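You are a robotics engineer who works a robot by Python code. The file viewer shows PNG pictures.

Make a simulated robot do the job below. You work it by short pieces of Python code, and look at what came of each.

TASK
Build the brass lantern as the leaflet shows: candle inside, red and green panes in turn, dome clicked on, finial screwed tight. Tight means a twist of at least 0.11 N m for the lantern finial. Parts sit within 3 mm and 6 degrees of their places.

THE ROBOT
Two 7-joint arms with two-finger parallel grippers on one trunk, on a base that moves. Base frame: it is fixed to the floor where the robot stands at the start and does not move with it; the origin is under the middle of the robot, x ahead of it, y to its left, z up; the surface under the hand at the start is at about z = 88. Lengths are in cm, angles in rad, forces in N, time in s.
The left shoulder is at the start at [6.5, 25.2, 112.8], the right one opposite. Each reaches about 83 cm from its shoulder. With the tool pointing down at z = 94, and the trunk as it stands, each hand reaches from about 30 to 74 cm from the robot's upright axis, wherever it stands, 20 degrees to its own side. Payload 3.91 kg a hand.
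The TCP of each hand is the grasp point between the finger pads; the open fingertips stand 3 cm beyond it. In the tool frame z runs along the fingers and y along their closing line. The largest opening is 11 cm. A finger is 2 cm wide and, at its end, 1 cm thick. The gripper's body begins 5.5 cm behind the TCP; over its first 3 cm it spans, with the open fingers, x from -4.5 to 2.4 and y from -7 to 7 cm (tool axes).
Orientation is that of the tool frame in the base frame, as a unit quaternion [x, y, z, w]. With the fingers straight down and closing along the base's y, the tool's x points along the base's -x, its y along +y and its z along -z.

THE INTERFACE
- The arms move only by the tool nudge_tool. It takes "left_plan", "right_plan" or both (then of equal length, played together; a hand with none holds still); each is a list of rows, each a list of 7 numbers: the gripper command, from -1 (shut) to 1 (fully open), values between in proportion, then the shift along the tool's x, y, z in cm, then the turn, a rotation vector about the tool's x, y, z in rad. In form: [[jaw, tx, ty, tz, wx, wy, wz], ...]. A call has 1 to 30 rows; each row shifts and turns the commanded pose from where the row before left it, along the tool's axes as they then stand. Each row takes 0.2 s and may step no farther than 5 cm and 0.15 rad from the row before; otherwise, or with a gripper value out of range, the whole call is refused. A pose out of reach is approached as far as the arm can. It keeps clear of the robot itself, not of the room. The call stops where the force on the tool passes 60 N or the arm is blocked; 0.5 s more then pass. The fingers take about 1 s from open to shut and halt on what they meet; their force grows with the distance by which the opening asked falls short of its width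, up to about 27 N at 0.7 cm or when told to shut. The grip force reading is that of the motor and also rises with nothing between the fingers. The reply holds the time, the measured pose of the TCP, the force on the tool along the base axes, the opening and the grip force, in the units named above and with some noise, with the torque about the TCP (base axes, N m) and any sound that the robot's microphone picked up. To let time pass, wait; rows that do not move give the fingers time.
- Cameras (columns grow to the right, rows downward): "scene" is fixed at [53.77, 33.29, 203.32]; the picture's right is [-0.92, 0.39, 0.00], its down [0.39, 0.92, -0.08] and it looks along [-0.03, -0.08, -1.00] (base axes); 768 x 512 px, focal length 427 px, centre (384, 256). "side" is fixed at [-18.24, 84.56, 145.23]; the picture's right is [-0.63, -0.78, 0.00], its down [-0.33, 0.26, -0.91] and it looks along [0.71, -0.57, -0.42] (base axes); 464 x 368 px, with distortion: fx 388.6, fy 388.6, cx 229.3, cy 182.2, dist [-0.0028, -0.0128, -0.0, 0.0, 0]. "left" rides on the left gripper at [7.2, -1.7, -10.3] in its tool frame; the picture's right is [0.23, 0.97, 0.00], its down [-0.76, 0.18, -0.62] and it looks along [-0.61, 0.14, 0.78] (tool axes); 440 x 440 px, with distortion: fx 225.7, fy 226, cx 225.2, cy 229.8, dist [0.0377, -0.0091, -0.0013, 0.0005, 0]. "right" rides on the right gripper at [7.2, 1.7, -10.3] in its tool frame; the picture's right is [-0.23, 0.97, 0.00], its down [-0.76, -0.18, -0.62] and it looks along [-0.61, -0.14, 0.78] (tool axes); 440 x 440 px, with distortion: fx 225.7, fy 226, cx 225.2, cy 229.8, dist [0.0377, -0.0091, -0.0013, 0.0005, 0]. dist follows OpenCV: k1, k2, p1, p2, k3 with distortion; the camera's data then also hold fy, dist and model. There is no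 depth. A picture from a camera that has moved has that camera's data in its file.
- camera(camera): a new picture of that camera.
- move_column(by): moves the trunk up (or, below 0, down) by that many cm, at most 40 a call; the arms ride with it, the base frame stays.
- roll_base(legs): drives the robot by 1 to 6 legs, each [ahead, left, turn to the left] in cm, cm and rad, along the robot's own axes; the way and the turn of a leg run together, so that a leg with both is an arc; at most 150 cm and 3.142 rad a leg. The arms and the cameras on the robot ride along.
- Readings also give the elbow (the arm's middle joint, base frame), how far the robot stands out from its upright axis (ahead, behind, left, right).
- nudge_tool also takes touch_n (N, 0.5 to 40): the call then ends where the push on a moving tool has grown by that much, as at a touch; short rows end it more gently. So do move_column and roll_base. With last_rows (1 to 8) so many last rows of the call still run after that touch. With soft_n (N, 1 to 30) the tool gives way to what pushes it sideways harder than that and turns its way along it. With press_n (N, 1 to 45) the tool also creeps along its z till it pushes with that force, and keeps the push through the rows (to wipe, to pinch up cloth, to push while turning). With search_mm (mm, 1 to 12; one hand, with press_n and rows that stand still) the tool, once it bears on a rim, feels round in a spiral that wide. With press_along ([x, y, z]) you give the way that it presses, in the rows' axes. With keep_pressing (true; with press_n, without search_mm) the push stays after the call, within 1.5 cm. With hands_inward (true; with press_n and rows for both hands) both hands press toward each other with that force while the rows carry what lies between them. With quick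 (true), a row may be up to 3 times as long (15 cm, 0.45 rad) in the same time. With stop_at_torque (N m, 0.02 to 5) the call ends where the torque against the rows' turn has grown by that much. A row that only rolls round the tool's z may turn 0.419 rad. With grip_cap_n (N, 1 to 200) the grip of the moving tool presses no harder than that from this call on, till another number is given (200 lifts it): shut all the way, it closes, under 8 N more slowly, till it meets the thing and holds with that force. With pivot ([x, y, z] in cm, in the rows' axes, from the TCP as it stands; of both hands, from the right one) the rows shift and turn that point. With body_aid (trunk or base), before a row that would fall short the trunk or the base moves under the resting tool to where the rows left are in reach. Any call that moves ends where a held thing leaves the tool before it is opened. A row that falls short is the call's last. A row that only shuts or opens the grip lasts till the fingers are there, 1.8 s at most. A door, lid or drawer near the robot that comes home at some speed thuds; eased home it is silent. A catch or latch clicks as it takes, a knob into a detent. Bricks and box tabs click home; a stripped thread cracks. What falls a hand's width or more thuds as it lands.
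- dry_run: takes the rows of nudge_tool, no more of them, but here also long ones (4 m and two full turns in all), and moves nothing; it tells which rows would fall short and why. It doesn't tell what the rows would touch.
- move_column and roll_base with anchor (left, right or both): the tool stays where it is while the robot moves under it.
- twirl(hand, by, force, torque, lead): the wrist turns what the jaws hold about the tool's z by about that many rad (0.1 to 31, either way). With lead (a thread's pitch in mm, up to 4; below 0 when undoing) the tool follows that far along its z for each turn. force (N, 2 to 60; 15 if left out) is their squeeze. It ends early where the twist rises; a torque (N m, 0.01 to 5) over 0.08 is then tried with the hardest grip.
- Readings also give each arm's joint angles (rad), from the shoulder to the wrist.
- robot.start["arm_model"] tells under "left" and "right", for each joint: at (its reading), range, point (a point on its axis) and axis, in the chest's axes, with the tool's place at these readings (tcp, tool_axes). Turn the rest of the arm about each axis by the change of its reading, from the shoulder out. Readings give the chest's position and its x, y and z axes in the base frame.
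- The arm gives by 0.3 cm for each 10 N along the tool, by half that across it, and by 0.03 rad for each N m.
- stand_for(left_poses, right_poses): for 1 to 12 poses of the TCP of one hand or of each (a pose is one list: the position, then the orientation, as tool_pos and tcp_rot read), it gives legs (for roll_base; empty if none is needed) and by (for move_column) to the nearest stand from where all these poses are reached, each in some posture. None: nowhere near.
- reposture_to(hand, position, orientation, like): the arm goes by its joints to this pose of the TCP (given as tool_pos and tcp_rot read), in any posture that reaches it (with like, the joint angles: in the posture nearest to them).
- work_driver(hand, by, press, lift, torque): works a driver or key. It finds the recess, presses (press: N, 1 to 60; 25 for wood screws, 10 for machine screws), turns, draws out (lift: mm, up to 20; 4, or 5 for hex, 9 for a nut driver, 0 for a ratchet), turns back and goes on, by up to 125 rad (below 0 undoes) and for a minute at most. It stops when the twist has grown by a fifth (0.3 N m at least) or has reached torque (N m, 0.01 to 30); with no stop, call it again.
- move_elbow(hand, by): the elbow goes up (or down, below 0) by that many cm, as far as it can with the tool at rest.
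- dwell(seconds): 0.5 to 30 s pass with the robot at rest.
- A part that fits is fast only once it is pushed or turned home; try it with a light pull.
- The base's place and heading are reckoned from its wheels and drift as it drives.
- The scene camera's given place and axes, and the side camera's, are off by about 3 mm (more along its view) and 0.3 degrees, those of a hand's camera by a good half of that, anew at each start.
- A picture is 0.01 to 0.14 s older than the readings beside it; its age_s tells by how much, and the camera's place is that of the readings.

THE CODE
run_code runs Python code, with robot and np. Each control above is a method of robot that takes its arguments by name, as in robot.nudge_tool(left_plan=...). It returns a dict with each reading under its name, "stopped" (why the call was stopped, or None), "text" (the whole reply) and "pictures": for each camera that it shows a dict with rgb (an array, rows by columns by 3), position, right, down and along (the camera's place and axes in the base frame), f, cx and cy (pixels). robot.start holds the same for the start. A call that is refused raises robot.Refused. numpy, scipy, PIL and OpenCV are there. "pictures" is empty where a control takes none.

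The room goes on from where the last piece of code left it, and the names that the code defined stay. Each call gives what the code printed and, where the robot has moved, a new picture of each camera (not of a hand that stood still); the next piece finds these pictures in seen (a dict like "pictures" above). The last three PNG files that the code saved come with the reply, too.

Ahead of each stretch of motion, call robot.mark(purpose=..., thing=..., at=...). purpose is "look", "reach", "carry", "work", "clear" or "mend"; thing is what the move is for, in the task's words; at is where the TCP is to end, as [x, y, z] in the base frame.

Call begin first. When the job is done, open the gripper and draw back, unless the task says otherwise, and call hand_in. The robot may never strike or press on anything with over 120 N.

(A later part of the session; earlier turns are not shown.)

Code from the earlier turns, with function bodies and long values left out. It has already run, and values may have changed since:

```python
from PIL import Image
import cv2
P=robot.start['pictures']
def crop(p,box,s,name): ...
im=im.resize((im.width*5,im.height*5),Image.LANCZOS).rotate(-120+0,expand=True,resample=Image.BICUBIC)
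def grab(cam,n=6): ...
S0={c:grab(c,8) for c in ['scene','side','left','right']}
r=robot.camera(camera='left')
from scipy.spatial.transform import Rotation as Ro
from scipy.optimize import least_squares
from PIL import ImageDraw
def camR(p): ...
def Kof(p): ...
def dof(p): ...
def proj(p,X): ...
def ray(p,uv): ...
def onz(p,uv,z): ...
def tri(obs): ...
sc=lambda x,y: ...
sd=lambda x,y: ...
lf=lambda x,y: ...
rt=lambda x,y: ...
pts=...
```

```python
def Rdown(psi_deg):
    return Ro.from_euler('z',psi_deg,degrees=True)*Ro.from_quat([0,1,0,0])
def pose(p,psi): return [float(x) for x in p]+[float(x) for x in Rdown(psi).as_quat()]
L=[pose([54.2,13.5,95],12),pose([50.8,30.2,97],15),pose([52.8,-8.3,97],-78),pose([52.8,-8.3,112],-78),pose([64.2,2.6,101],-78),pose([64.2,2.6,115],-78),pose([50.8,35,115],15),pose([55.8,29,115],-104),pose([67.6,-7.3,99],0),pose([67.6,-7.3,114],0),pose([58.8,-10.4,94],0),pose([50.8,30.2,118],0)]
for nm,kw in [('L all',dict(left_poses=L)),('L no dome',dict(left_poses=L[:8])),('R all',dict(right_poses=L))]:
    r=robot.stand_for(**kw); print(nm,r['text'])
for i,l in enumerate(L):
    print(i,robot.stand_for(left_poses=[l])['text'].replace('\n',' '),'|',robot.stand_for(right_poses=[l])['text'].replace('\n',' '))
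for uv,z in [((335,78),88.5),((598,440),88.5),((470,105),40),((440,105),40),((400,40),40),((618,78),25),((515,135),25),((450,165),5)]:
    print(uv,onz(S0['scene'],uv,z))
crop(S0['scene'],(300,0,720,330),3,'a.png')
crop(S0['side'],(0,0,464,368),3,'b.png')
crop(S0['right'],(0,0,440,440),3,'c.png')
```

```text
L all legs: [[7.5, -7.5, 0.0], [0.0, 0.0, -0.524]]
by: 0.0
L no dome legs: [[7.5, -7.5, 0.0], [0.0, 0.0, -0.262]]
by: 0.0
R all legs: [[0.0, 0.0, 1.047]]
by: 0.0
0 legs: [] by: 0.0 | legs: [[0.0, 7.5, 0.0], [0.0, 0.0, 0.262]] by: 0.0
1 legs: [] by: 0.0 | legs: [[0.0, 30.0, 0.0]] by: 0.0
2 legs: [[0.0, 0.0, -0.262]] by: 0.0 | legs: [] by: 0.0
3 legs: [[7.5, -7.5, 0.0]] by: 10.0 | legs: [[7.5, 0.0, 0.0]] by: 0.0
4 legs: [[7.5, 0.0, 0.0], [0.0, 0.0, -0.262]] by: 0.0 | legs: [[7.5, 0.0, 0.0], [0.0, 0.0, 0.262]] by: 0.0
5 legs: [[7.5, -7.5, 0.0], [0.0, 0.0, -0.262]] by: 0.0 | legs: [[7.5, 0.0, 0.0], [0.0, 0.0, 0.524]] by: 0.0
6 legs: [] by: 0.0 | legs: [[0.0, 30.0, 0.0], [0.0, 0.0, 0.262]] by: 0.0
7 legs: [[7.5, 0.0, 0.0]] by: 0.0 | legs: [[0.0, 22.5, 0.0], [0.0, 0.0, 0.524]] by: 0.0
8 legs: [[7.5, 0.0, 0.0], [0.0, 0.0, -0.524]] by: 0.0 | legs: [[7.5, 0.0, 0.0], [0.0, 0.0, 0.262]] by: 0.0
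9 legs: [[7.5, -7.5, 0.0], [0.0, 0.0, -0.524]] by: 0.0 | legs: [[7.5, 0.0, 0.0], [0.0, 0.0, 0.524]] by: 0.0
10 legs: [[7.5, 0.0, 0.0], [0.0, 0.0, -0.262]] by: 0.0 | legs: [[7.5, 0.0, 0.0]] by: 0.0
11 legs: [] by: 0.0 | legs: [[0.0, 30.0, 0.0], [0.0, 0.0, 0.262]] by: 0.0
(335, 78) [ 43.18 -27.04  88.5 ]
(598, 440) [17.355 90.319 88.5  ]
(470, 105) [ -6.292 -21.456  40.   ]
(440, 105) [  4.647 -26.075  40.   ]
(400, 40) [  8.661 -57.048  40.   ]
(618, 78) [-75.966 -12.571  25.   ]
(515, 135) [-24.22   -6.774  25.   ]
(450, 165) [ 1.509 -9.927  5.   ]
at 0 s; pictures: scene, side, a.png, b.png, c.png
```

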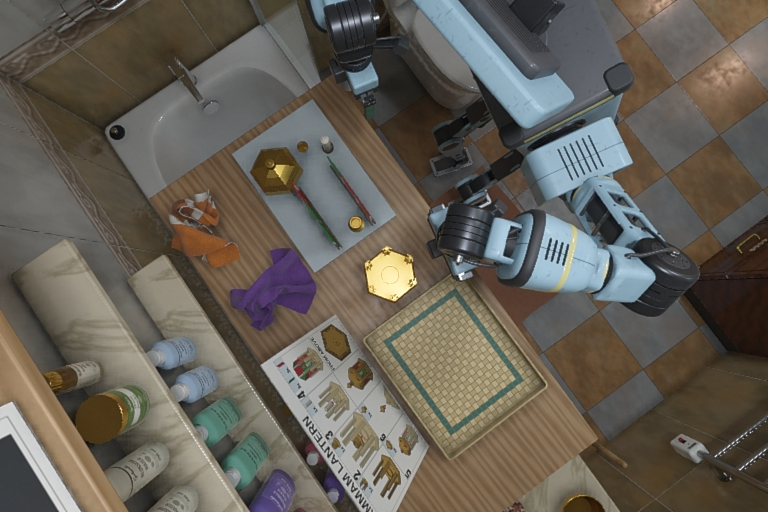

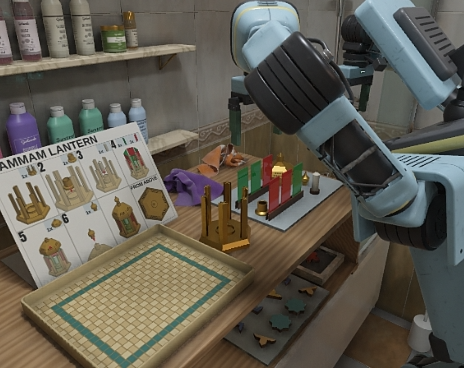

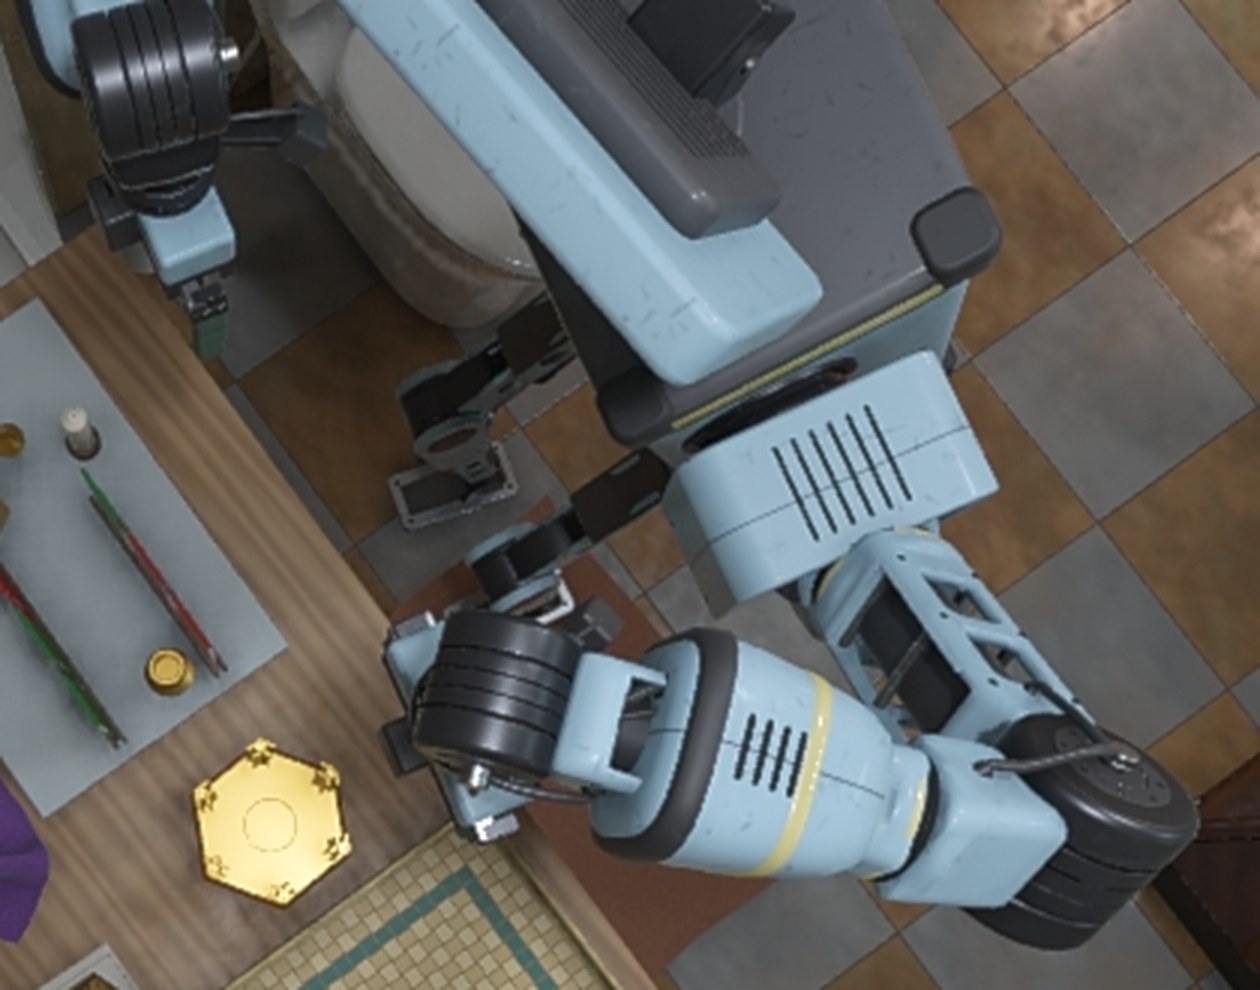

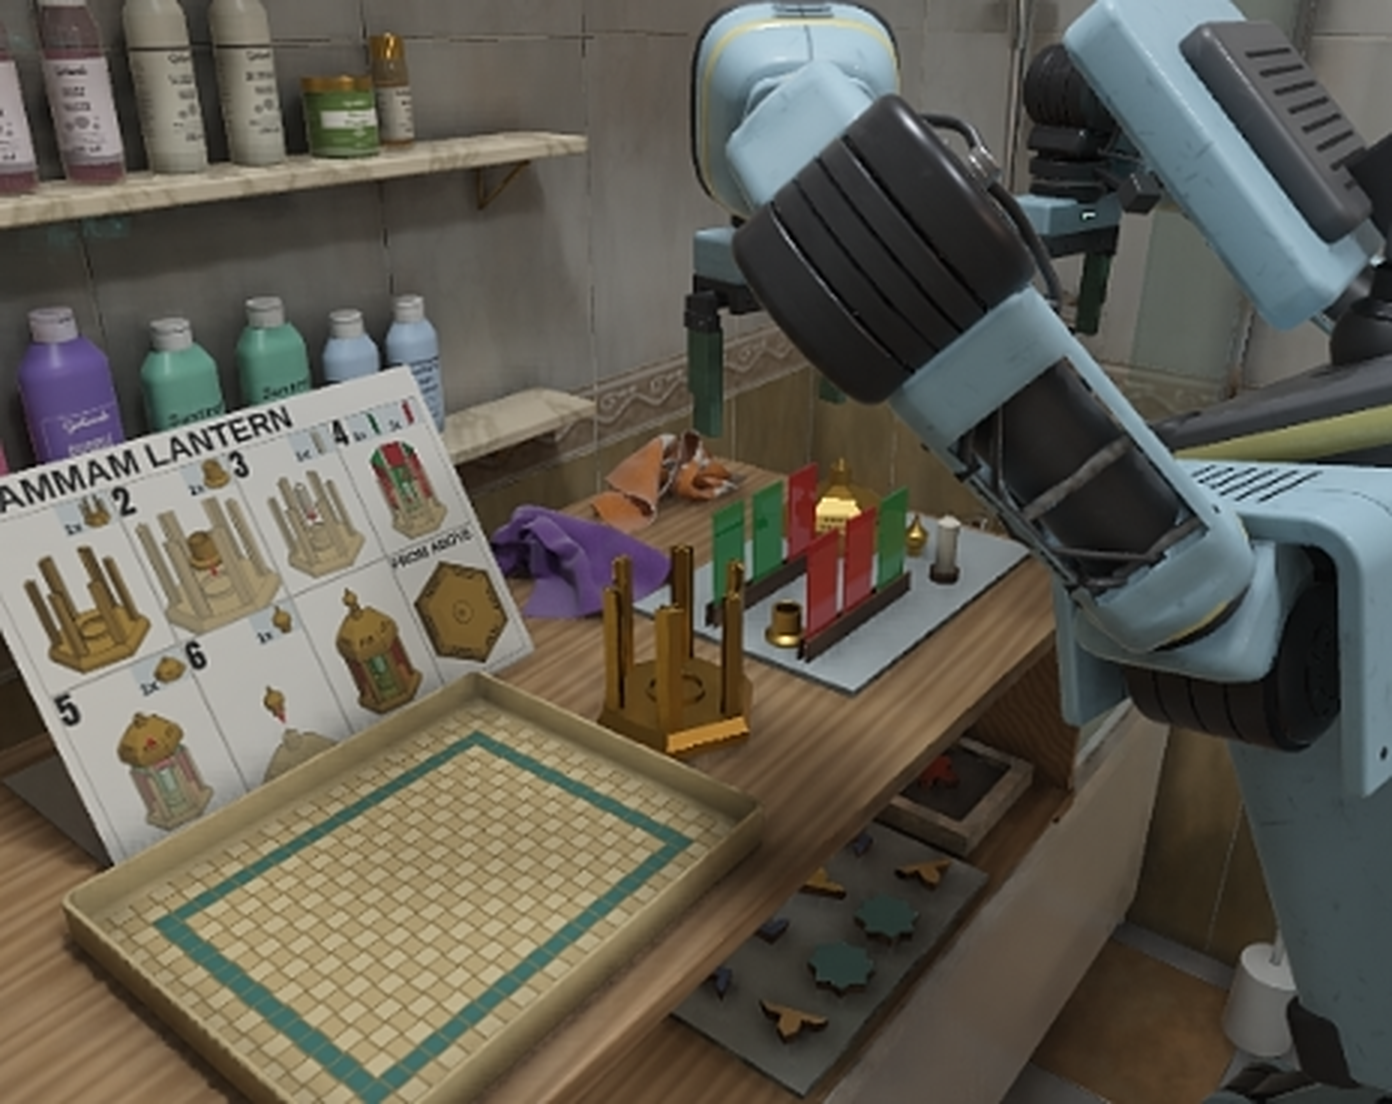

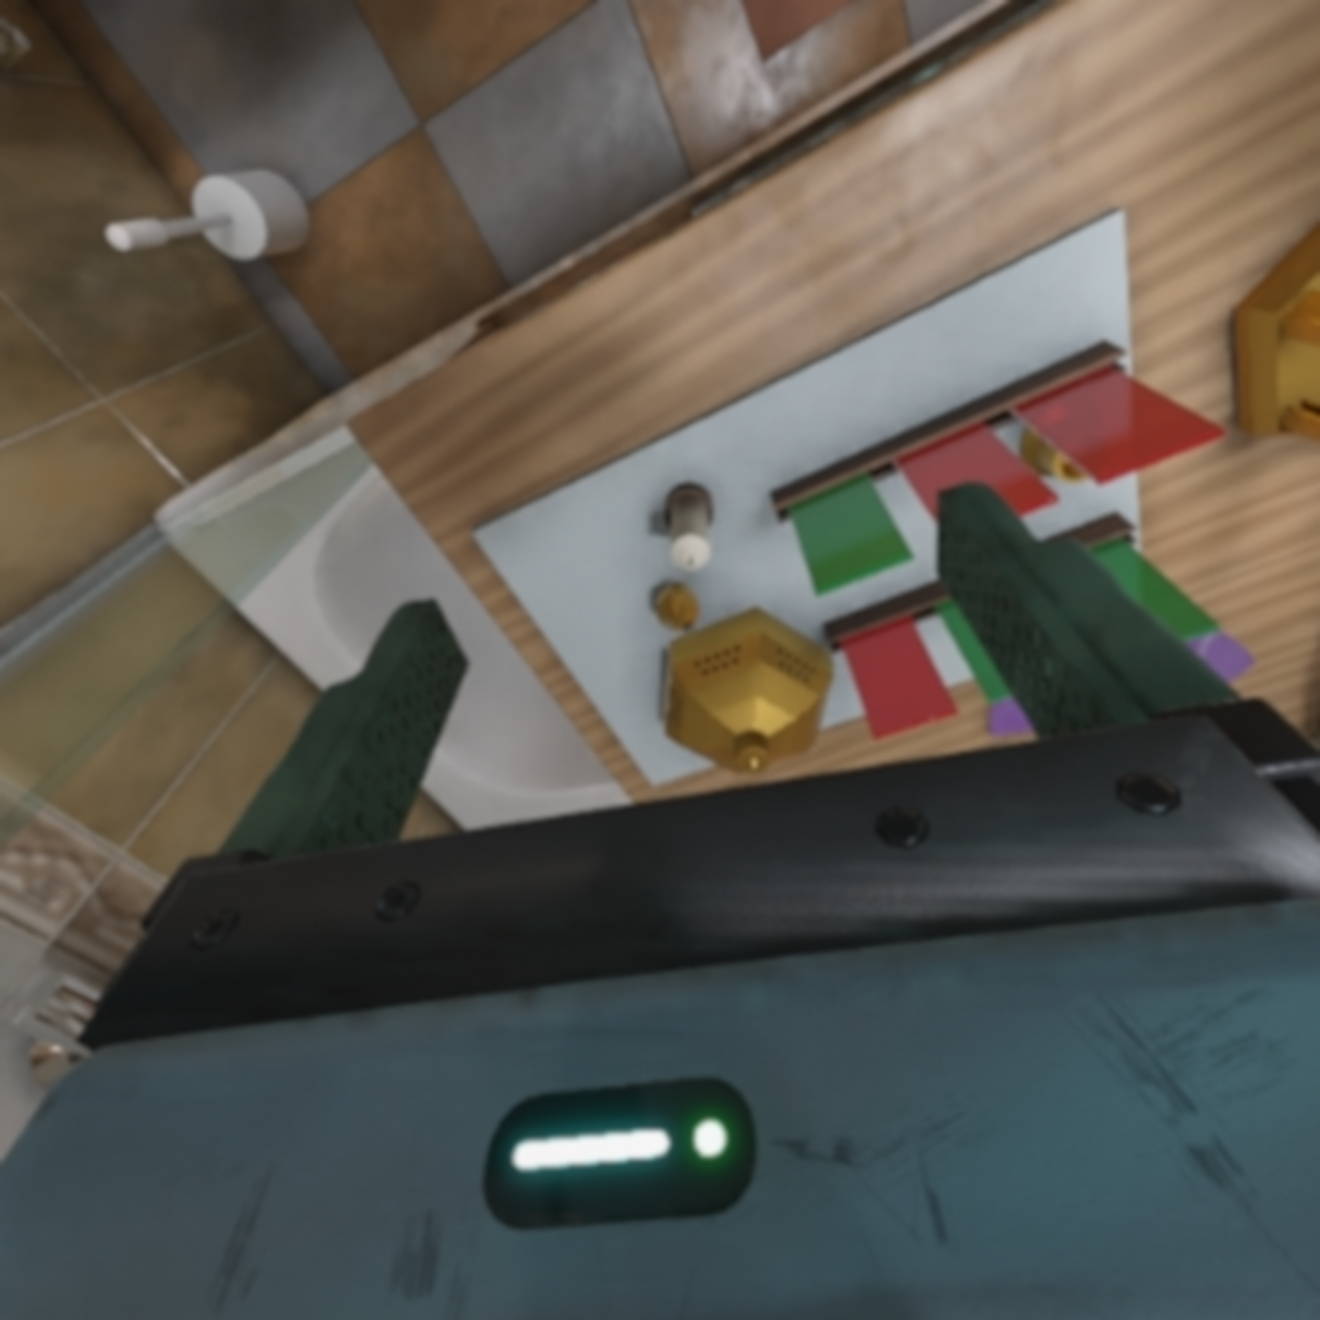

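```python
AM=robot.start['arm_model']
def fk(hand,q):
    m=AM[hand]; R=np.eye(3); t=np.zeros(3); ptsj=[]
    for i in range(7):
        a=np.array(m['axis'][i]); a=a/np.linalg.norm(a); p=np.array(m['point'][i])
        ptsj.append(R@p+t)
        Ri=Ro.from_rotvec(a*(q[i]-m['at'][i])).as_matrix()
        t=R@(p-Ri@p)+t; R=R@Ri
    return R@np.array(m['tcp'])+t, R@np.array(m['tool_axes']).T, np.array(ptsj)
st=robot.start
Cp=np.array(st['chest position']); CR=np.array(st['chest axes']).T
p,R,J=fk('left',st['left_joint angles']); print(Cp+CR@p, Ro.from_matrix(CR@R).as_quat()); print(Cp+J@CR.T)
# glass edge
for z in (55,90,130):
    print('glass',z,onz(S0['right'],(372/3,465/3),z),onz(S0['right'],(0,835/3),z),onz(S0['scene'],(310,88),z),onz(S0['scene'],(262,20),z))
# bundle with frame model
sc2=lambda x,y:('scene',np.array([355+x/14,238+y/14]))
lf2=lambda x,y:('left',np.array([160+x/10,118+y/10]))
sd2=lambda x,y:('side',np.array([192+x/14,175+y/14]))
rt2=lambda x,y:('right',np.array([200+x/6,90+y/6]))
# corner index k: angle a0+60k ; k=3 near
FO=[('bot',3,lf2(485,68)),('bot',4,lf2(150,320)),('bot',2,lf2(850,268)),
('top',3,lf2(480,150)),('top',4,lf2(175,372)),('top',2,lf2(828,335)),
('post',3,lf2(437,422)),('post',2,lf2(843,622)),('post',4,lf2(80,655)),('post',0,lf2(515,1157)),
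('post',4,sc2(447,108)),('post',3,sc2(803,245)),('post',2,sc2(872,645)),('post',5,sc2(135,352)),
('mid',0,sc2(180,772)),('mid',1,sc2(557,918)),
('top',2,sd2(428,985)),('top',3,sd2(782,893)),('mid',2,sd2(422,1065)),('mid',3,sd2(808,958)),('mid',1,sd2(102,912)),('mid',4,sd2(825,745)),('post',2,sd2(428,408)),
('bot',4,rt2(1272,78)),('top',4,rt2(1362,85)),('bot',5,rt2(1278,325))]
def campert(p,d):
    q=dict(p); Rr=Ro.from_rotvec(d[3:6]).as_matrix()
    q['position']=p['position']+d[:3]
    for k in('right','down','along'): q[k]=Rr@p[k]
    return q
names=['scene','side','left','right']; keys=list(pts)
def nameof(p): return [n for n in names if S0[n] is p][0]
def res(x):
    cams={n:campert(S0[n],x[6*i:6*i+6]) for i,n in enumerate(names)}
    cx,cy,a0,z0,z1,z2,z3,R0,R1,Rp=x[24:34]; X=x[34:].reshape(-1,3); r=[]
    for i,n in enumerate(names):
        s=1 if i<2 else .55
        r+=list(x[6*i:6*i+3]/(0.25*s))+list(x[6*i+3:6*i+6]/(0.004*s))
    for k,Xi in zip(keys,X):
        for p,uv in pts[k]: r+=list((proj(cams[nameof(p)],Xi)[0]-uv)/0.5)
    for t,k,(n,uv) in FO:
        Rr,z={'bot':(R0,z0),'mid':(R0,z1),'top':(R1,z2),'post':(Rp,z3)}[t]; a=a0+k*np.pi/3
        r+=list((proj(cams[n],[cx+Rr*np.cos(a),cy+Rr*np.sin(a),z])[0]-uv)/0.4)
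    return np.array(r)
x0=np.r_[np.zeros(24),50.8,30.2,.27,88.5,89,91,102,7.2,6.6,6.3,np.concatenate([tri(pts[k])[0] for k in keys])]
s=least_squares(res,x0,loss='soft_l1'); x=s.x
print(x[:24].reshape(4,6)); print('frame',x[24:34],np.degrees(x[26])); 
for k,Xi in zip(keys,x[34:].reshape(-1,3)): print(k,Xi)
print(np.sqrt(np.mean(s.fun**2)), s.fun[-52:])
C0={n:campert(S0[n],x[6*i:6*i+6]) for i,n in enumerate(names)}
crop(S0['side'],(248,194,278,222),30,'a.png')
crop(S0['scene'],(225,0,385,130),6,'b.png')
```

```text
[ 39.623  30.332 122.032] [-0.001  1.    -0.     0.   ]
[[  6.524  18.27  112.956]
 [  6.524  25.27  112.956]
 [  8.2    32.453 119.692]
 [ 14.646  47.842 136.217]
 [ 23.414  43.421 139.227]
 [ 39.613  30.347 141.033]
 [ 39.613  30.342 135.531]]
glass 55 [ 55.001 -44.494  55.   ] [  98.593 -135.435   55.   ] [ 49.823 -44.678  55.   ] [ 56.302 -75.443  55.   ]
glass 90 [ 45.95  -26.248  90.   ] [ 69.393 -75.154  90.   ] [ 50.754 -26.279  90.   ] [ 55.704 -49.785  90.   ]
glass 130 [ 35.606  -5.395 130.   ] [ 36.021  -6.26  130.   ] [ 51.819  -5.252 130.   ] [ 55.021 -20.461 130.   ]
[[ 0.172  0.031 -0.245  0.005 -0.003 -0.004]
 [ 0.002  0.08   0.057  0.002  0.002 -0.002]
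 [ 0.084  0.019 -0.053  0.001 -0.     0.002]
 [-0.21  -0.056  0.11  -0.001 -0.     0.001]]
frame [ 51.016  30.311   0.277  88.326  89.332  90.626 101.869   7.68    6.938   6.566] 15.86556261726591
matNL [43.027 15.981 88.538]
matFL [69.237 21.714 88.815]
matFR [ 77.66  -16.916  89.141]
candletop [52.95  -8.302 95.649]
dometip [67.879 -7.233 98.515]
finialtip [58.834 -9.912 94.022]
finialmid [ 59.07  -10.502  91.043]
cuptop [54.377 13.769 91.998]
A3 top R [ 53.975  -2.069 100.944]
A3 top L [ 52.955   2.641 101.001]
A2 top R [ 52.546   4.205 101.018]
A2 top L [ 51.564   9.089 100.895]
A1 top R [ 51.161  10.673 101.01 ]
A1 top L [ 50.215  15.697 100.644]
B3 top R [ 64.673   0.274 100.981]
B3 top L [ 63.849   5.082 100.794]
B1 top L [ 61.107  17.795 100.754]
post near [ 45.389  28.694 101.692]
post far [ 56.749  31.91  101.667]
0.8520006508474652 [-0.349  0.162  1.789 -4.585  0.119  0.335  0.067  0.024 -0.082 -2.109 -1.033 -0.293 -0.197 -0.436  1.243  0.14  -1.188  0.033  0.41  -0.063 -1.119  0.681
 -0.234  0.823 -1.342 -2.297  0.902  0.397 -0.478  0.257 -0.224  0.253  0.061 -1.412 -0.962 -1.051  0.42  -0.541  0.248  0.365 -2.305  1.883  0.399 -0.959
 -0.425 -0.099  0.168 -2.905 -1.245  0.977  0.832 -0.174]
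at 0 s; pictures: a.png, b.png
```

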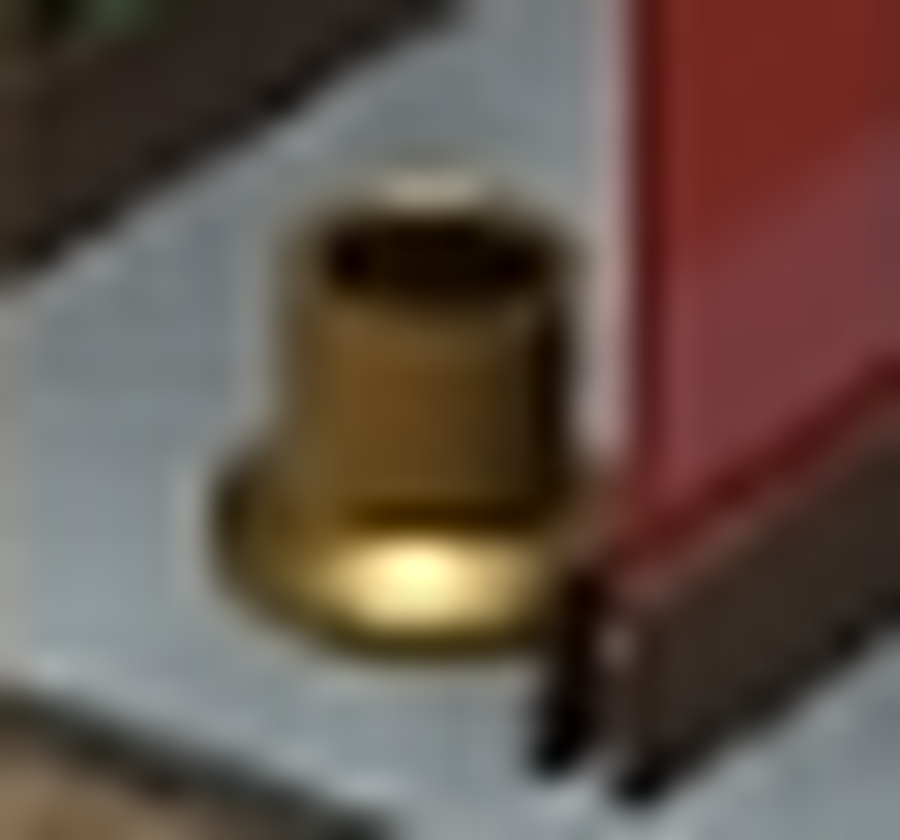

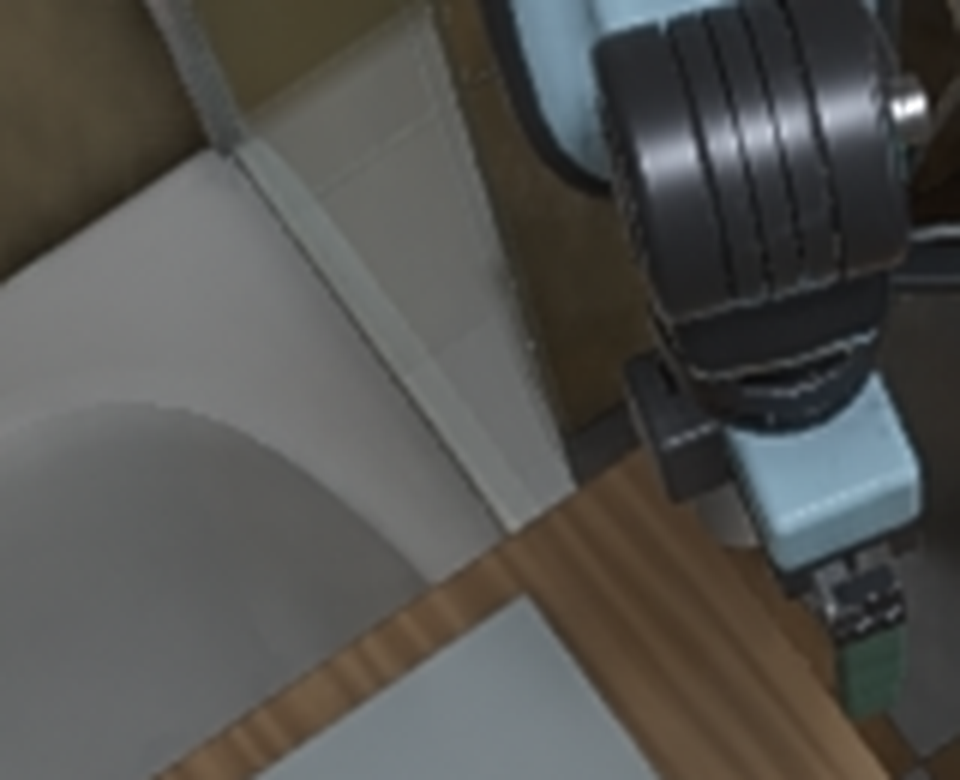

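```python
def T_of(r,h='left'): return np.array(r[h+'_tool_pos'],float),Ro.from_quat(r[h+'_tcp_rot']).as_matrix()
def totool(p,T):
    t,R=T; q=dict(p); q['position']=R.T@(p['position']-t)
    for k in('right','down','along'): q[k]=R.T@p[k]
    return q
TL=T_of(st); TR=T_of(st,'right')
lt=totool(S0['left'],TL); print({k:lt[k] for k in('position','right','down','along')})
def onplane(p,uv,n,d):
    r=ray(p,uv); n=np.array(n,float); return p['position']+r*(d-n@p['position'])/(n@r)
def overlay(p,box,s,lines=(),dots=(),name='a.png',gain=1.0,gamma=1.0):
    a=p['rgb']
    if gain!=1 or gamma!=1: a=np.clip((a/255.)**gamma*gain*255,0,255).astype(np.uint8)
    box=tuple(int(b) for b in box)
    im=Image.fromarray(a).crop(box); im=im.resize((im.width*s,im.height*s),Image.BICUBIC); d=ImageDraw.Draw(im)
    for L in lines:
        col=(0,255,255)
        if isinstance(L,tuple): L,col=L
        uv=(proj(p,L)-box[:2])*s; d.line([tuple(u) for u in uv],fill=col,width=1)
    for X in dots:
        u=(proj(p,X)[0]-box[:2])*s; d.ellipse([u[0]-3,u[1]-3,u[0]+3,u[1]+3],outline=(255,0,255))
    if name: im.save(name)
    return im
def boxl(x0,x1,y0,y1,z0,z1,T=None):
    L=[[[x0,y0,z],[x1,y0,z],[x1,y1,z],[x0,y1,z],[x0,y0,z]] for z in(z0,z1)]+[[[x,y,z0],[x,y,z1]] for x in(x0,x1) for y in(y0,y1)]
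    L=[np.array(l,float) for l in L]
    return L if T is None else [l@T[1].T+T[0] for l in L]
def grip_lines(T,w=11): return boxl(-1,1,w/2,w/2+1,-5.5,3,T)+boxl(-1,1,-w/2-1,-w/2,-5.5,3,T)+[(l,(255,255,0)) for l in boxl(-4.5,2.4,-7,7,-8.5,-5.5,T)]
for uv in [(225,269),(100,247),(380,291),(32,237),(398,293)]: print('rail',onplane(lt,uv,[0,0,1],-5.5))
for uv in [(225,328),(100,315),(380,348)]: print('blue',onplane(lt,uv,[1,0,0],2.4))
overlay(S0['left'],(0,100,440,400),3,grip_lines(TL),name='a.png',gamma=.7)
overlay(C0['scene'],(310,30,420,130),10,grip_lines(TR),name='b.png',gamma=.7)
overlay(C0['side'],(215,30,395,155),7,grip_lines(TR)+grip_lines(TL),name='c.png',gamma=.7)
```

```text
{'position': array([  7.273,  -1.626, -10.277]), 'right': array([ 0.224,  0.974, -0.003]), 'down': array([-0.762,  0.174, -0.624]), 'along': array([-0.607,  0.142,  0.782])}
rail [ 2.027 -0.409 -5.5  ]
rail [ 2.157 -4.092 -5.5  ]
rail [ 2.136  4.96  -5.5  ]
rail [ 2.147 -5.81  -5.5  ]
rail [ 2.178  5.61  -5.5  ]
blue [ 2.4   -0.5   -7.614]
blue [ 2.4   -3.196 -7.63 ]
blue [ 2.4    3.464 -7.633]
at 0 s; pictures: a.png, b.png, c.png
```

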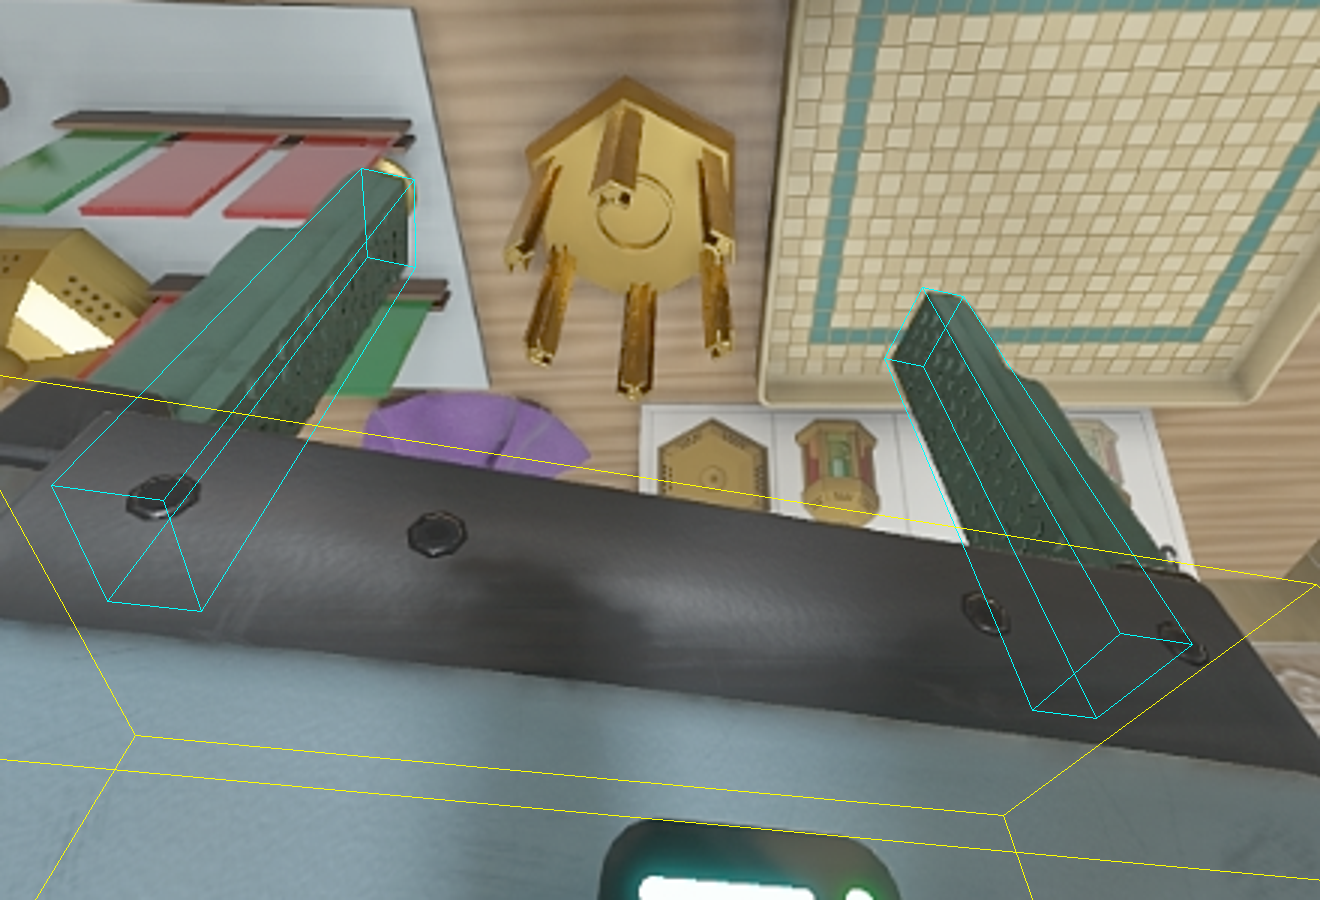

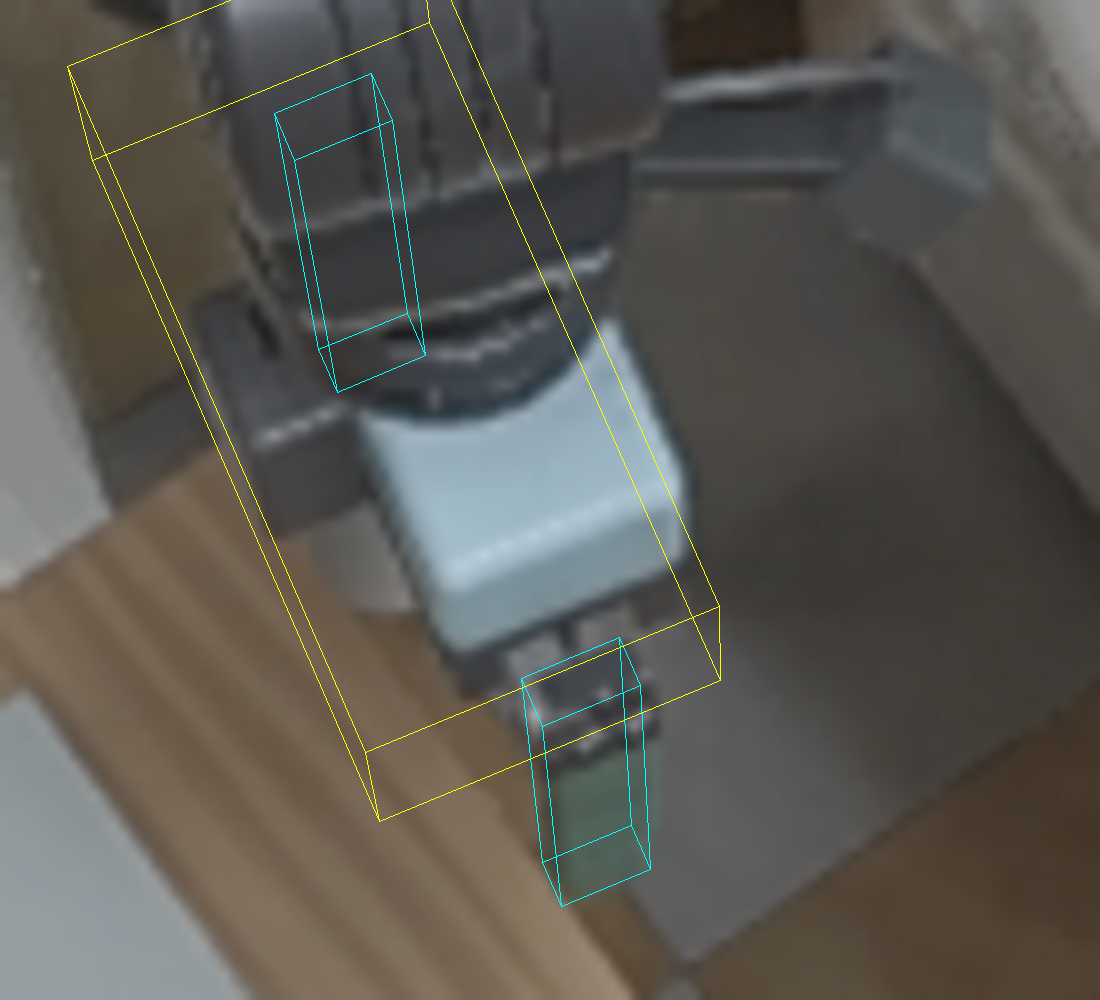

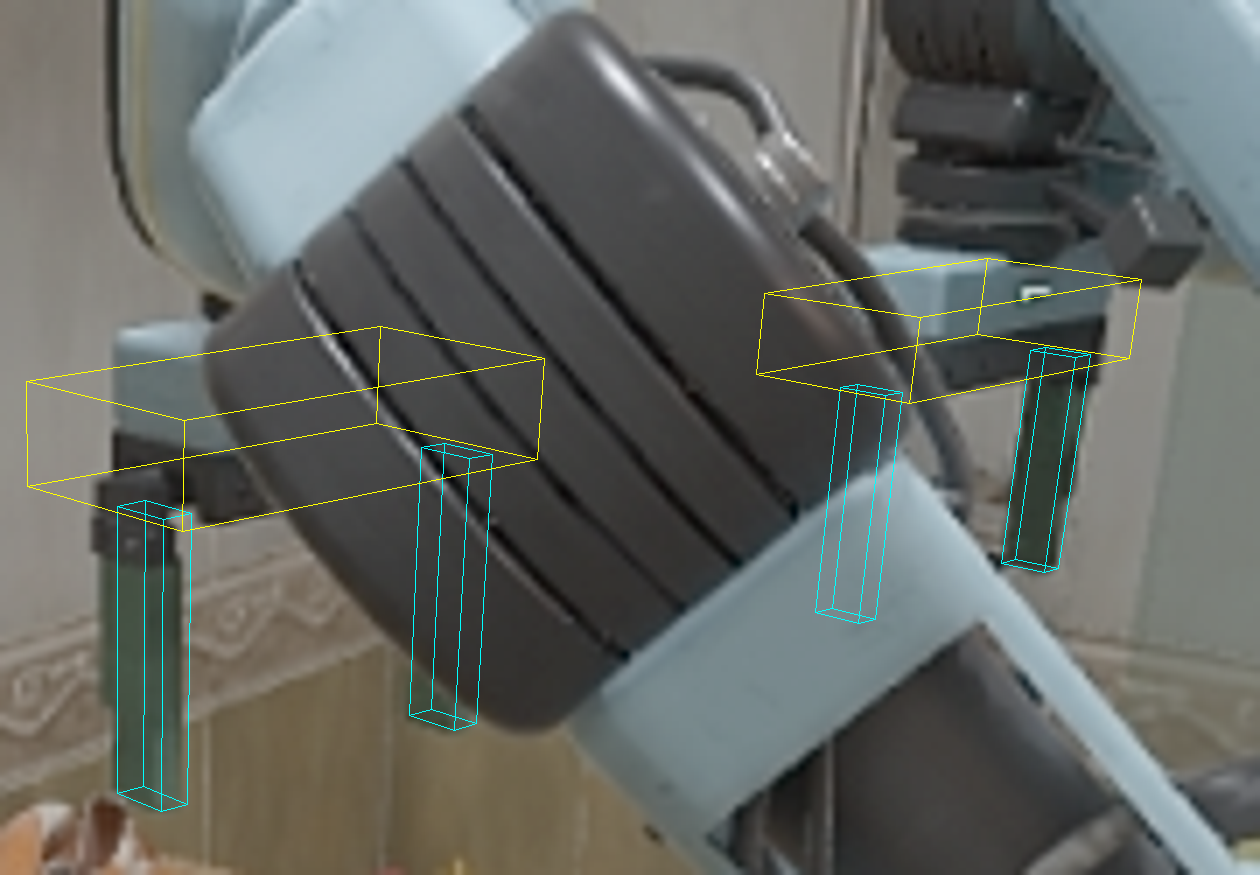

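```python
from scipy.spatial.transform import Slerp
A=[robot.camera(camera='left')['pictures']['left'] for i in range(8)]
print(np.array([np.r_[a['position'],a['along']*100,a['right']*100] for a in A]))
def jaw(w): return float(np.clip(w/5.5-1,-1,1))
def rows_from(T0,seq):
    t,R=T0; rows=[]
    for p,Rn,j in seq:
        p=np.array(p,float); rows.append([float(j)]+[float(v) for v in R.T@(p-t)]+[float(v) for v in Ro.from_matrix(R.T@Rn).as_rotvec()]); t,R=p,Rn
    return rows
RD=lambda psi:Rdown(psi).as_matrix()
FC=np.array([51.02,30.31])
def slot(th): return FC+5.0*np.array([np.cos(np.radians(th)),np.sin(np.radians(th))])
job=[([54.4,13.8,106],12),([54.4,13.8,94],12),([54.4,13.8,109],12),([51,30.3,109],16),([51,30.3,96],16),([51,30.3,107],16),([53,-8.3,107],0),([53,-8.3,96],0),([53,-8.3,112],0),([51,30.3,112],0),([64.2,2.7,101],-78),([64.2,2.7,116],-78),([*slot(45.8),116],-44),([*slot(45.8),102],-44),([*slot(-14),116],-104),([*slot(166),116],-104),([*slot(166),102],-104),([*slot(226),116],-44),([*slot(226),102],-44),([*slot(286),116],16),([67.8,-7.2,110],0),([67.8,-7.2,98],0),([67.8,-7.2,114],0),([59,-10.4,93],0),([51,30.3,120],0),([51,30.3,116],-120),([51,30.3,116],30)]
for (bx,by,bh) in [(10,0,-0.17),(8,0,-0.2),(11,0,0.0)]:
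    Rb=Ro.from_euler('z',bh).as_matrix()
    seq=[(Rb.T@(np.array(p)-[bx,by,0]),Rb.T@RD(ps),1) for p,ps in job]
    lr=rows_from(TL,seq); rr=rows_from(TR,[([30,-36,116],RD(0),1)]*len(lr))
    r=robot.dry_run(left_plan=lr,right_plan=rr); print((bx,by,bh),r['text'])
```

```text
[[ 32.31  28.61 132.28  60.7   14.2  -78.19 -22.64  97.4    0.1 ]
 [ 32.31  28.61 132.28  60.7   14.2  -78.19 -22.64  97.4    0.1 ]
 [ 32.31  28.61 132.28  60.7   14.2  -78.19 -22.64  97.4    0.1 ]
 [ 32.31  28.61 132.28  60.7   14.2  -78.19 -22.64  97.4    0.1 ]
 [ 32.31  28.61 132.28  60.7   14.2  -78.19 -22.64  97.4    0.1 ]
 [ 32.31  28.61 132.28  60.7   14.2  -78.19 -22.64  97.4    0.1 ]
 [ 32.31  28.61 132.28  60.7   14.2  -78.19 -22.64  97.4    0.1 ]
 [ 32.31  28.61 132.28  60.7   14.2  -78.19 -22.64  97.4    0.1 ]]
Traceback (most recent call last):
  File "code7", line 19, in <module>
    r=robot.dry_run(left_plan=lr,right_plan=rr); print((bx,by,bh),r['text'])
Refused: row 21 goes too far
at 0 s; pictures: scene, side
```

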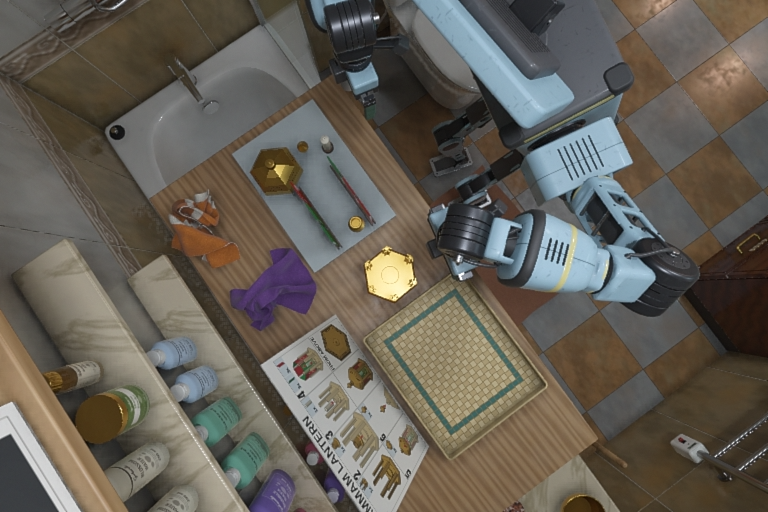

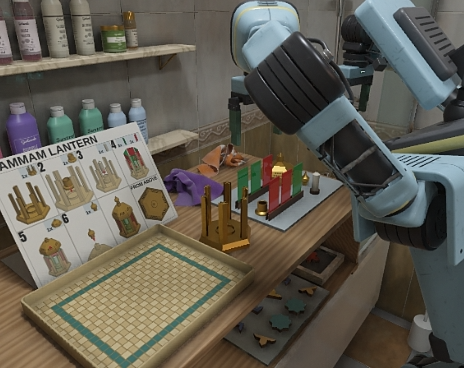

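```python
for (bx,by,bh) in [(10,0,-0.17),(8,0,-0.25),(11,0,0.0)]:
  for part in (job[:10],job[9:20],job[19:]):
    Rb=Ro.from_euler('z',bh).as_matrix()
    seq=[(Rb.T@(np.array(p)-[bx,by,0]),Rb.T@RD(ps),1) for p,ps in part]
    lr=rows_from(TL,seq); rr=rows_from(TR,[([32,-30,116],RD(0),1)]*len(lr))
    r=robot.dry_run(left_plan=lr,right_plan=rr); print((bx,by,bh),r['text'])
print(r.keys())
```

```text
(10, 0, -0.17) left hand would fall short: row 7, 8, 9, 10 (row 7: joint 2 at its end (1 is at the shoulder); short by 12.3 cm and 0.087 rad; another posture of the arm reaches the last pose; with body_aid the robot looks for a place from which the rows are in reach)
(10, 0, -0.17) left hand would fall short: row 2, 3, 4 (row 2: joint 2 at its end (1 is at the shoulder); short by 3.5 cm and 0.14 rad; another posture of the arm reaches the last pose; with body_aid the robot looks for a place from which the rows are in reach)
(10, 0, -0.17) left hand would fall short: row 2, 3, 4, 5, 6 (row 2: joint 2 at its end (1 is at the shoulder); short by 15.6 cm and 0.122 rad; another posture of the arm reaches the last pose; with body_aid the robot looks for a place from which the rows are in reach)
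(8, 0, -0.25) left hand would fall short: row 7, 8, 9, 10 (row 7: joint 2 at its end (1 is at the shoulder); short by 9.0 cm and 0.07 rad; another posture of the arm reaches the last pose; with body_aid the robot looks for a place from which the rows are in reach)
(8, 0, -0.25) left hand would fall short: row 3 (row 3: joint 2 at its end (1 is at the shoulder); short by 11.0 cm and 0.0 rad; another posture of the arm reaches the last pose; with body_aid the robot looks for a place from which the rows are in reach)
(8, 0, -0.25) left hand would fall short: row 2, 3, 4, 5, 6 (row 2: joint 2 at its end (1 is at the shoulder); short by 12.2 cm and 0.087 rad; another posture of the arm reaches the last pose; with body_aid the robot looks for a place from which the rows are in reach)
(11, 0, 0.0) left hand would fall short: row 7, 8, 9, 10 (row 7: joint 2 at its end (1 is at the shoulder); short by 19.6 cm and 0.14 rad; another posture of the arm reaches the last pose; with body_aid the robot looks for a place from which the rows are in reach)
(11, 0, 0.0) left hand would fall short: row 2, 3, 4 (row 2: joint 2 at its end (1 is at the shoulder); short by 12.4 cm and 0.506 rad; another posture of the arm reaches the last pose; with body_aid the robot looks for a place from which the rows are in reach)
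(11, 0, 0.0) left hand would fall short: row 2, 3, 4, 5, 6 (row 2: joint 2 at its end (1 is at the shoulder); short by 23.9 cm and 0.192 rad; another posture of the arm reaches the last pose; with body_aid the robot looks for a place from which the rows are in reach)
dict_keys(['stopped', 'text', 'left hand would fall short', 'pictures'])
at 0 s; pictures: scene, side
```

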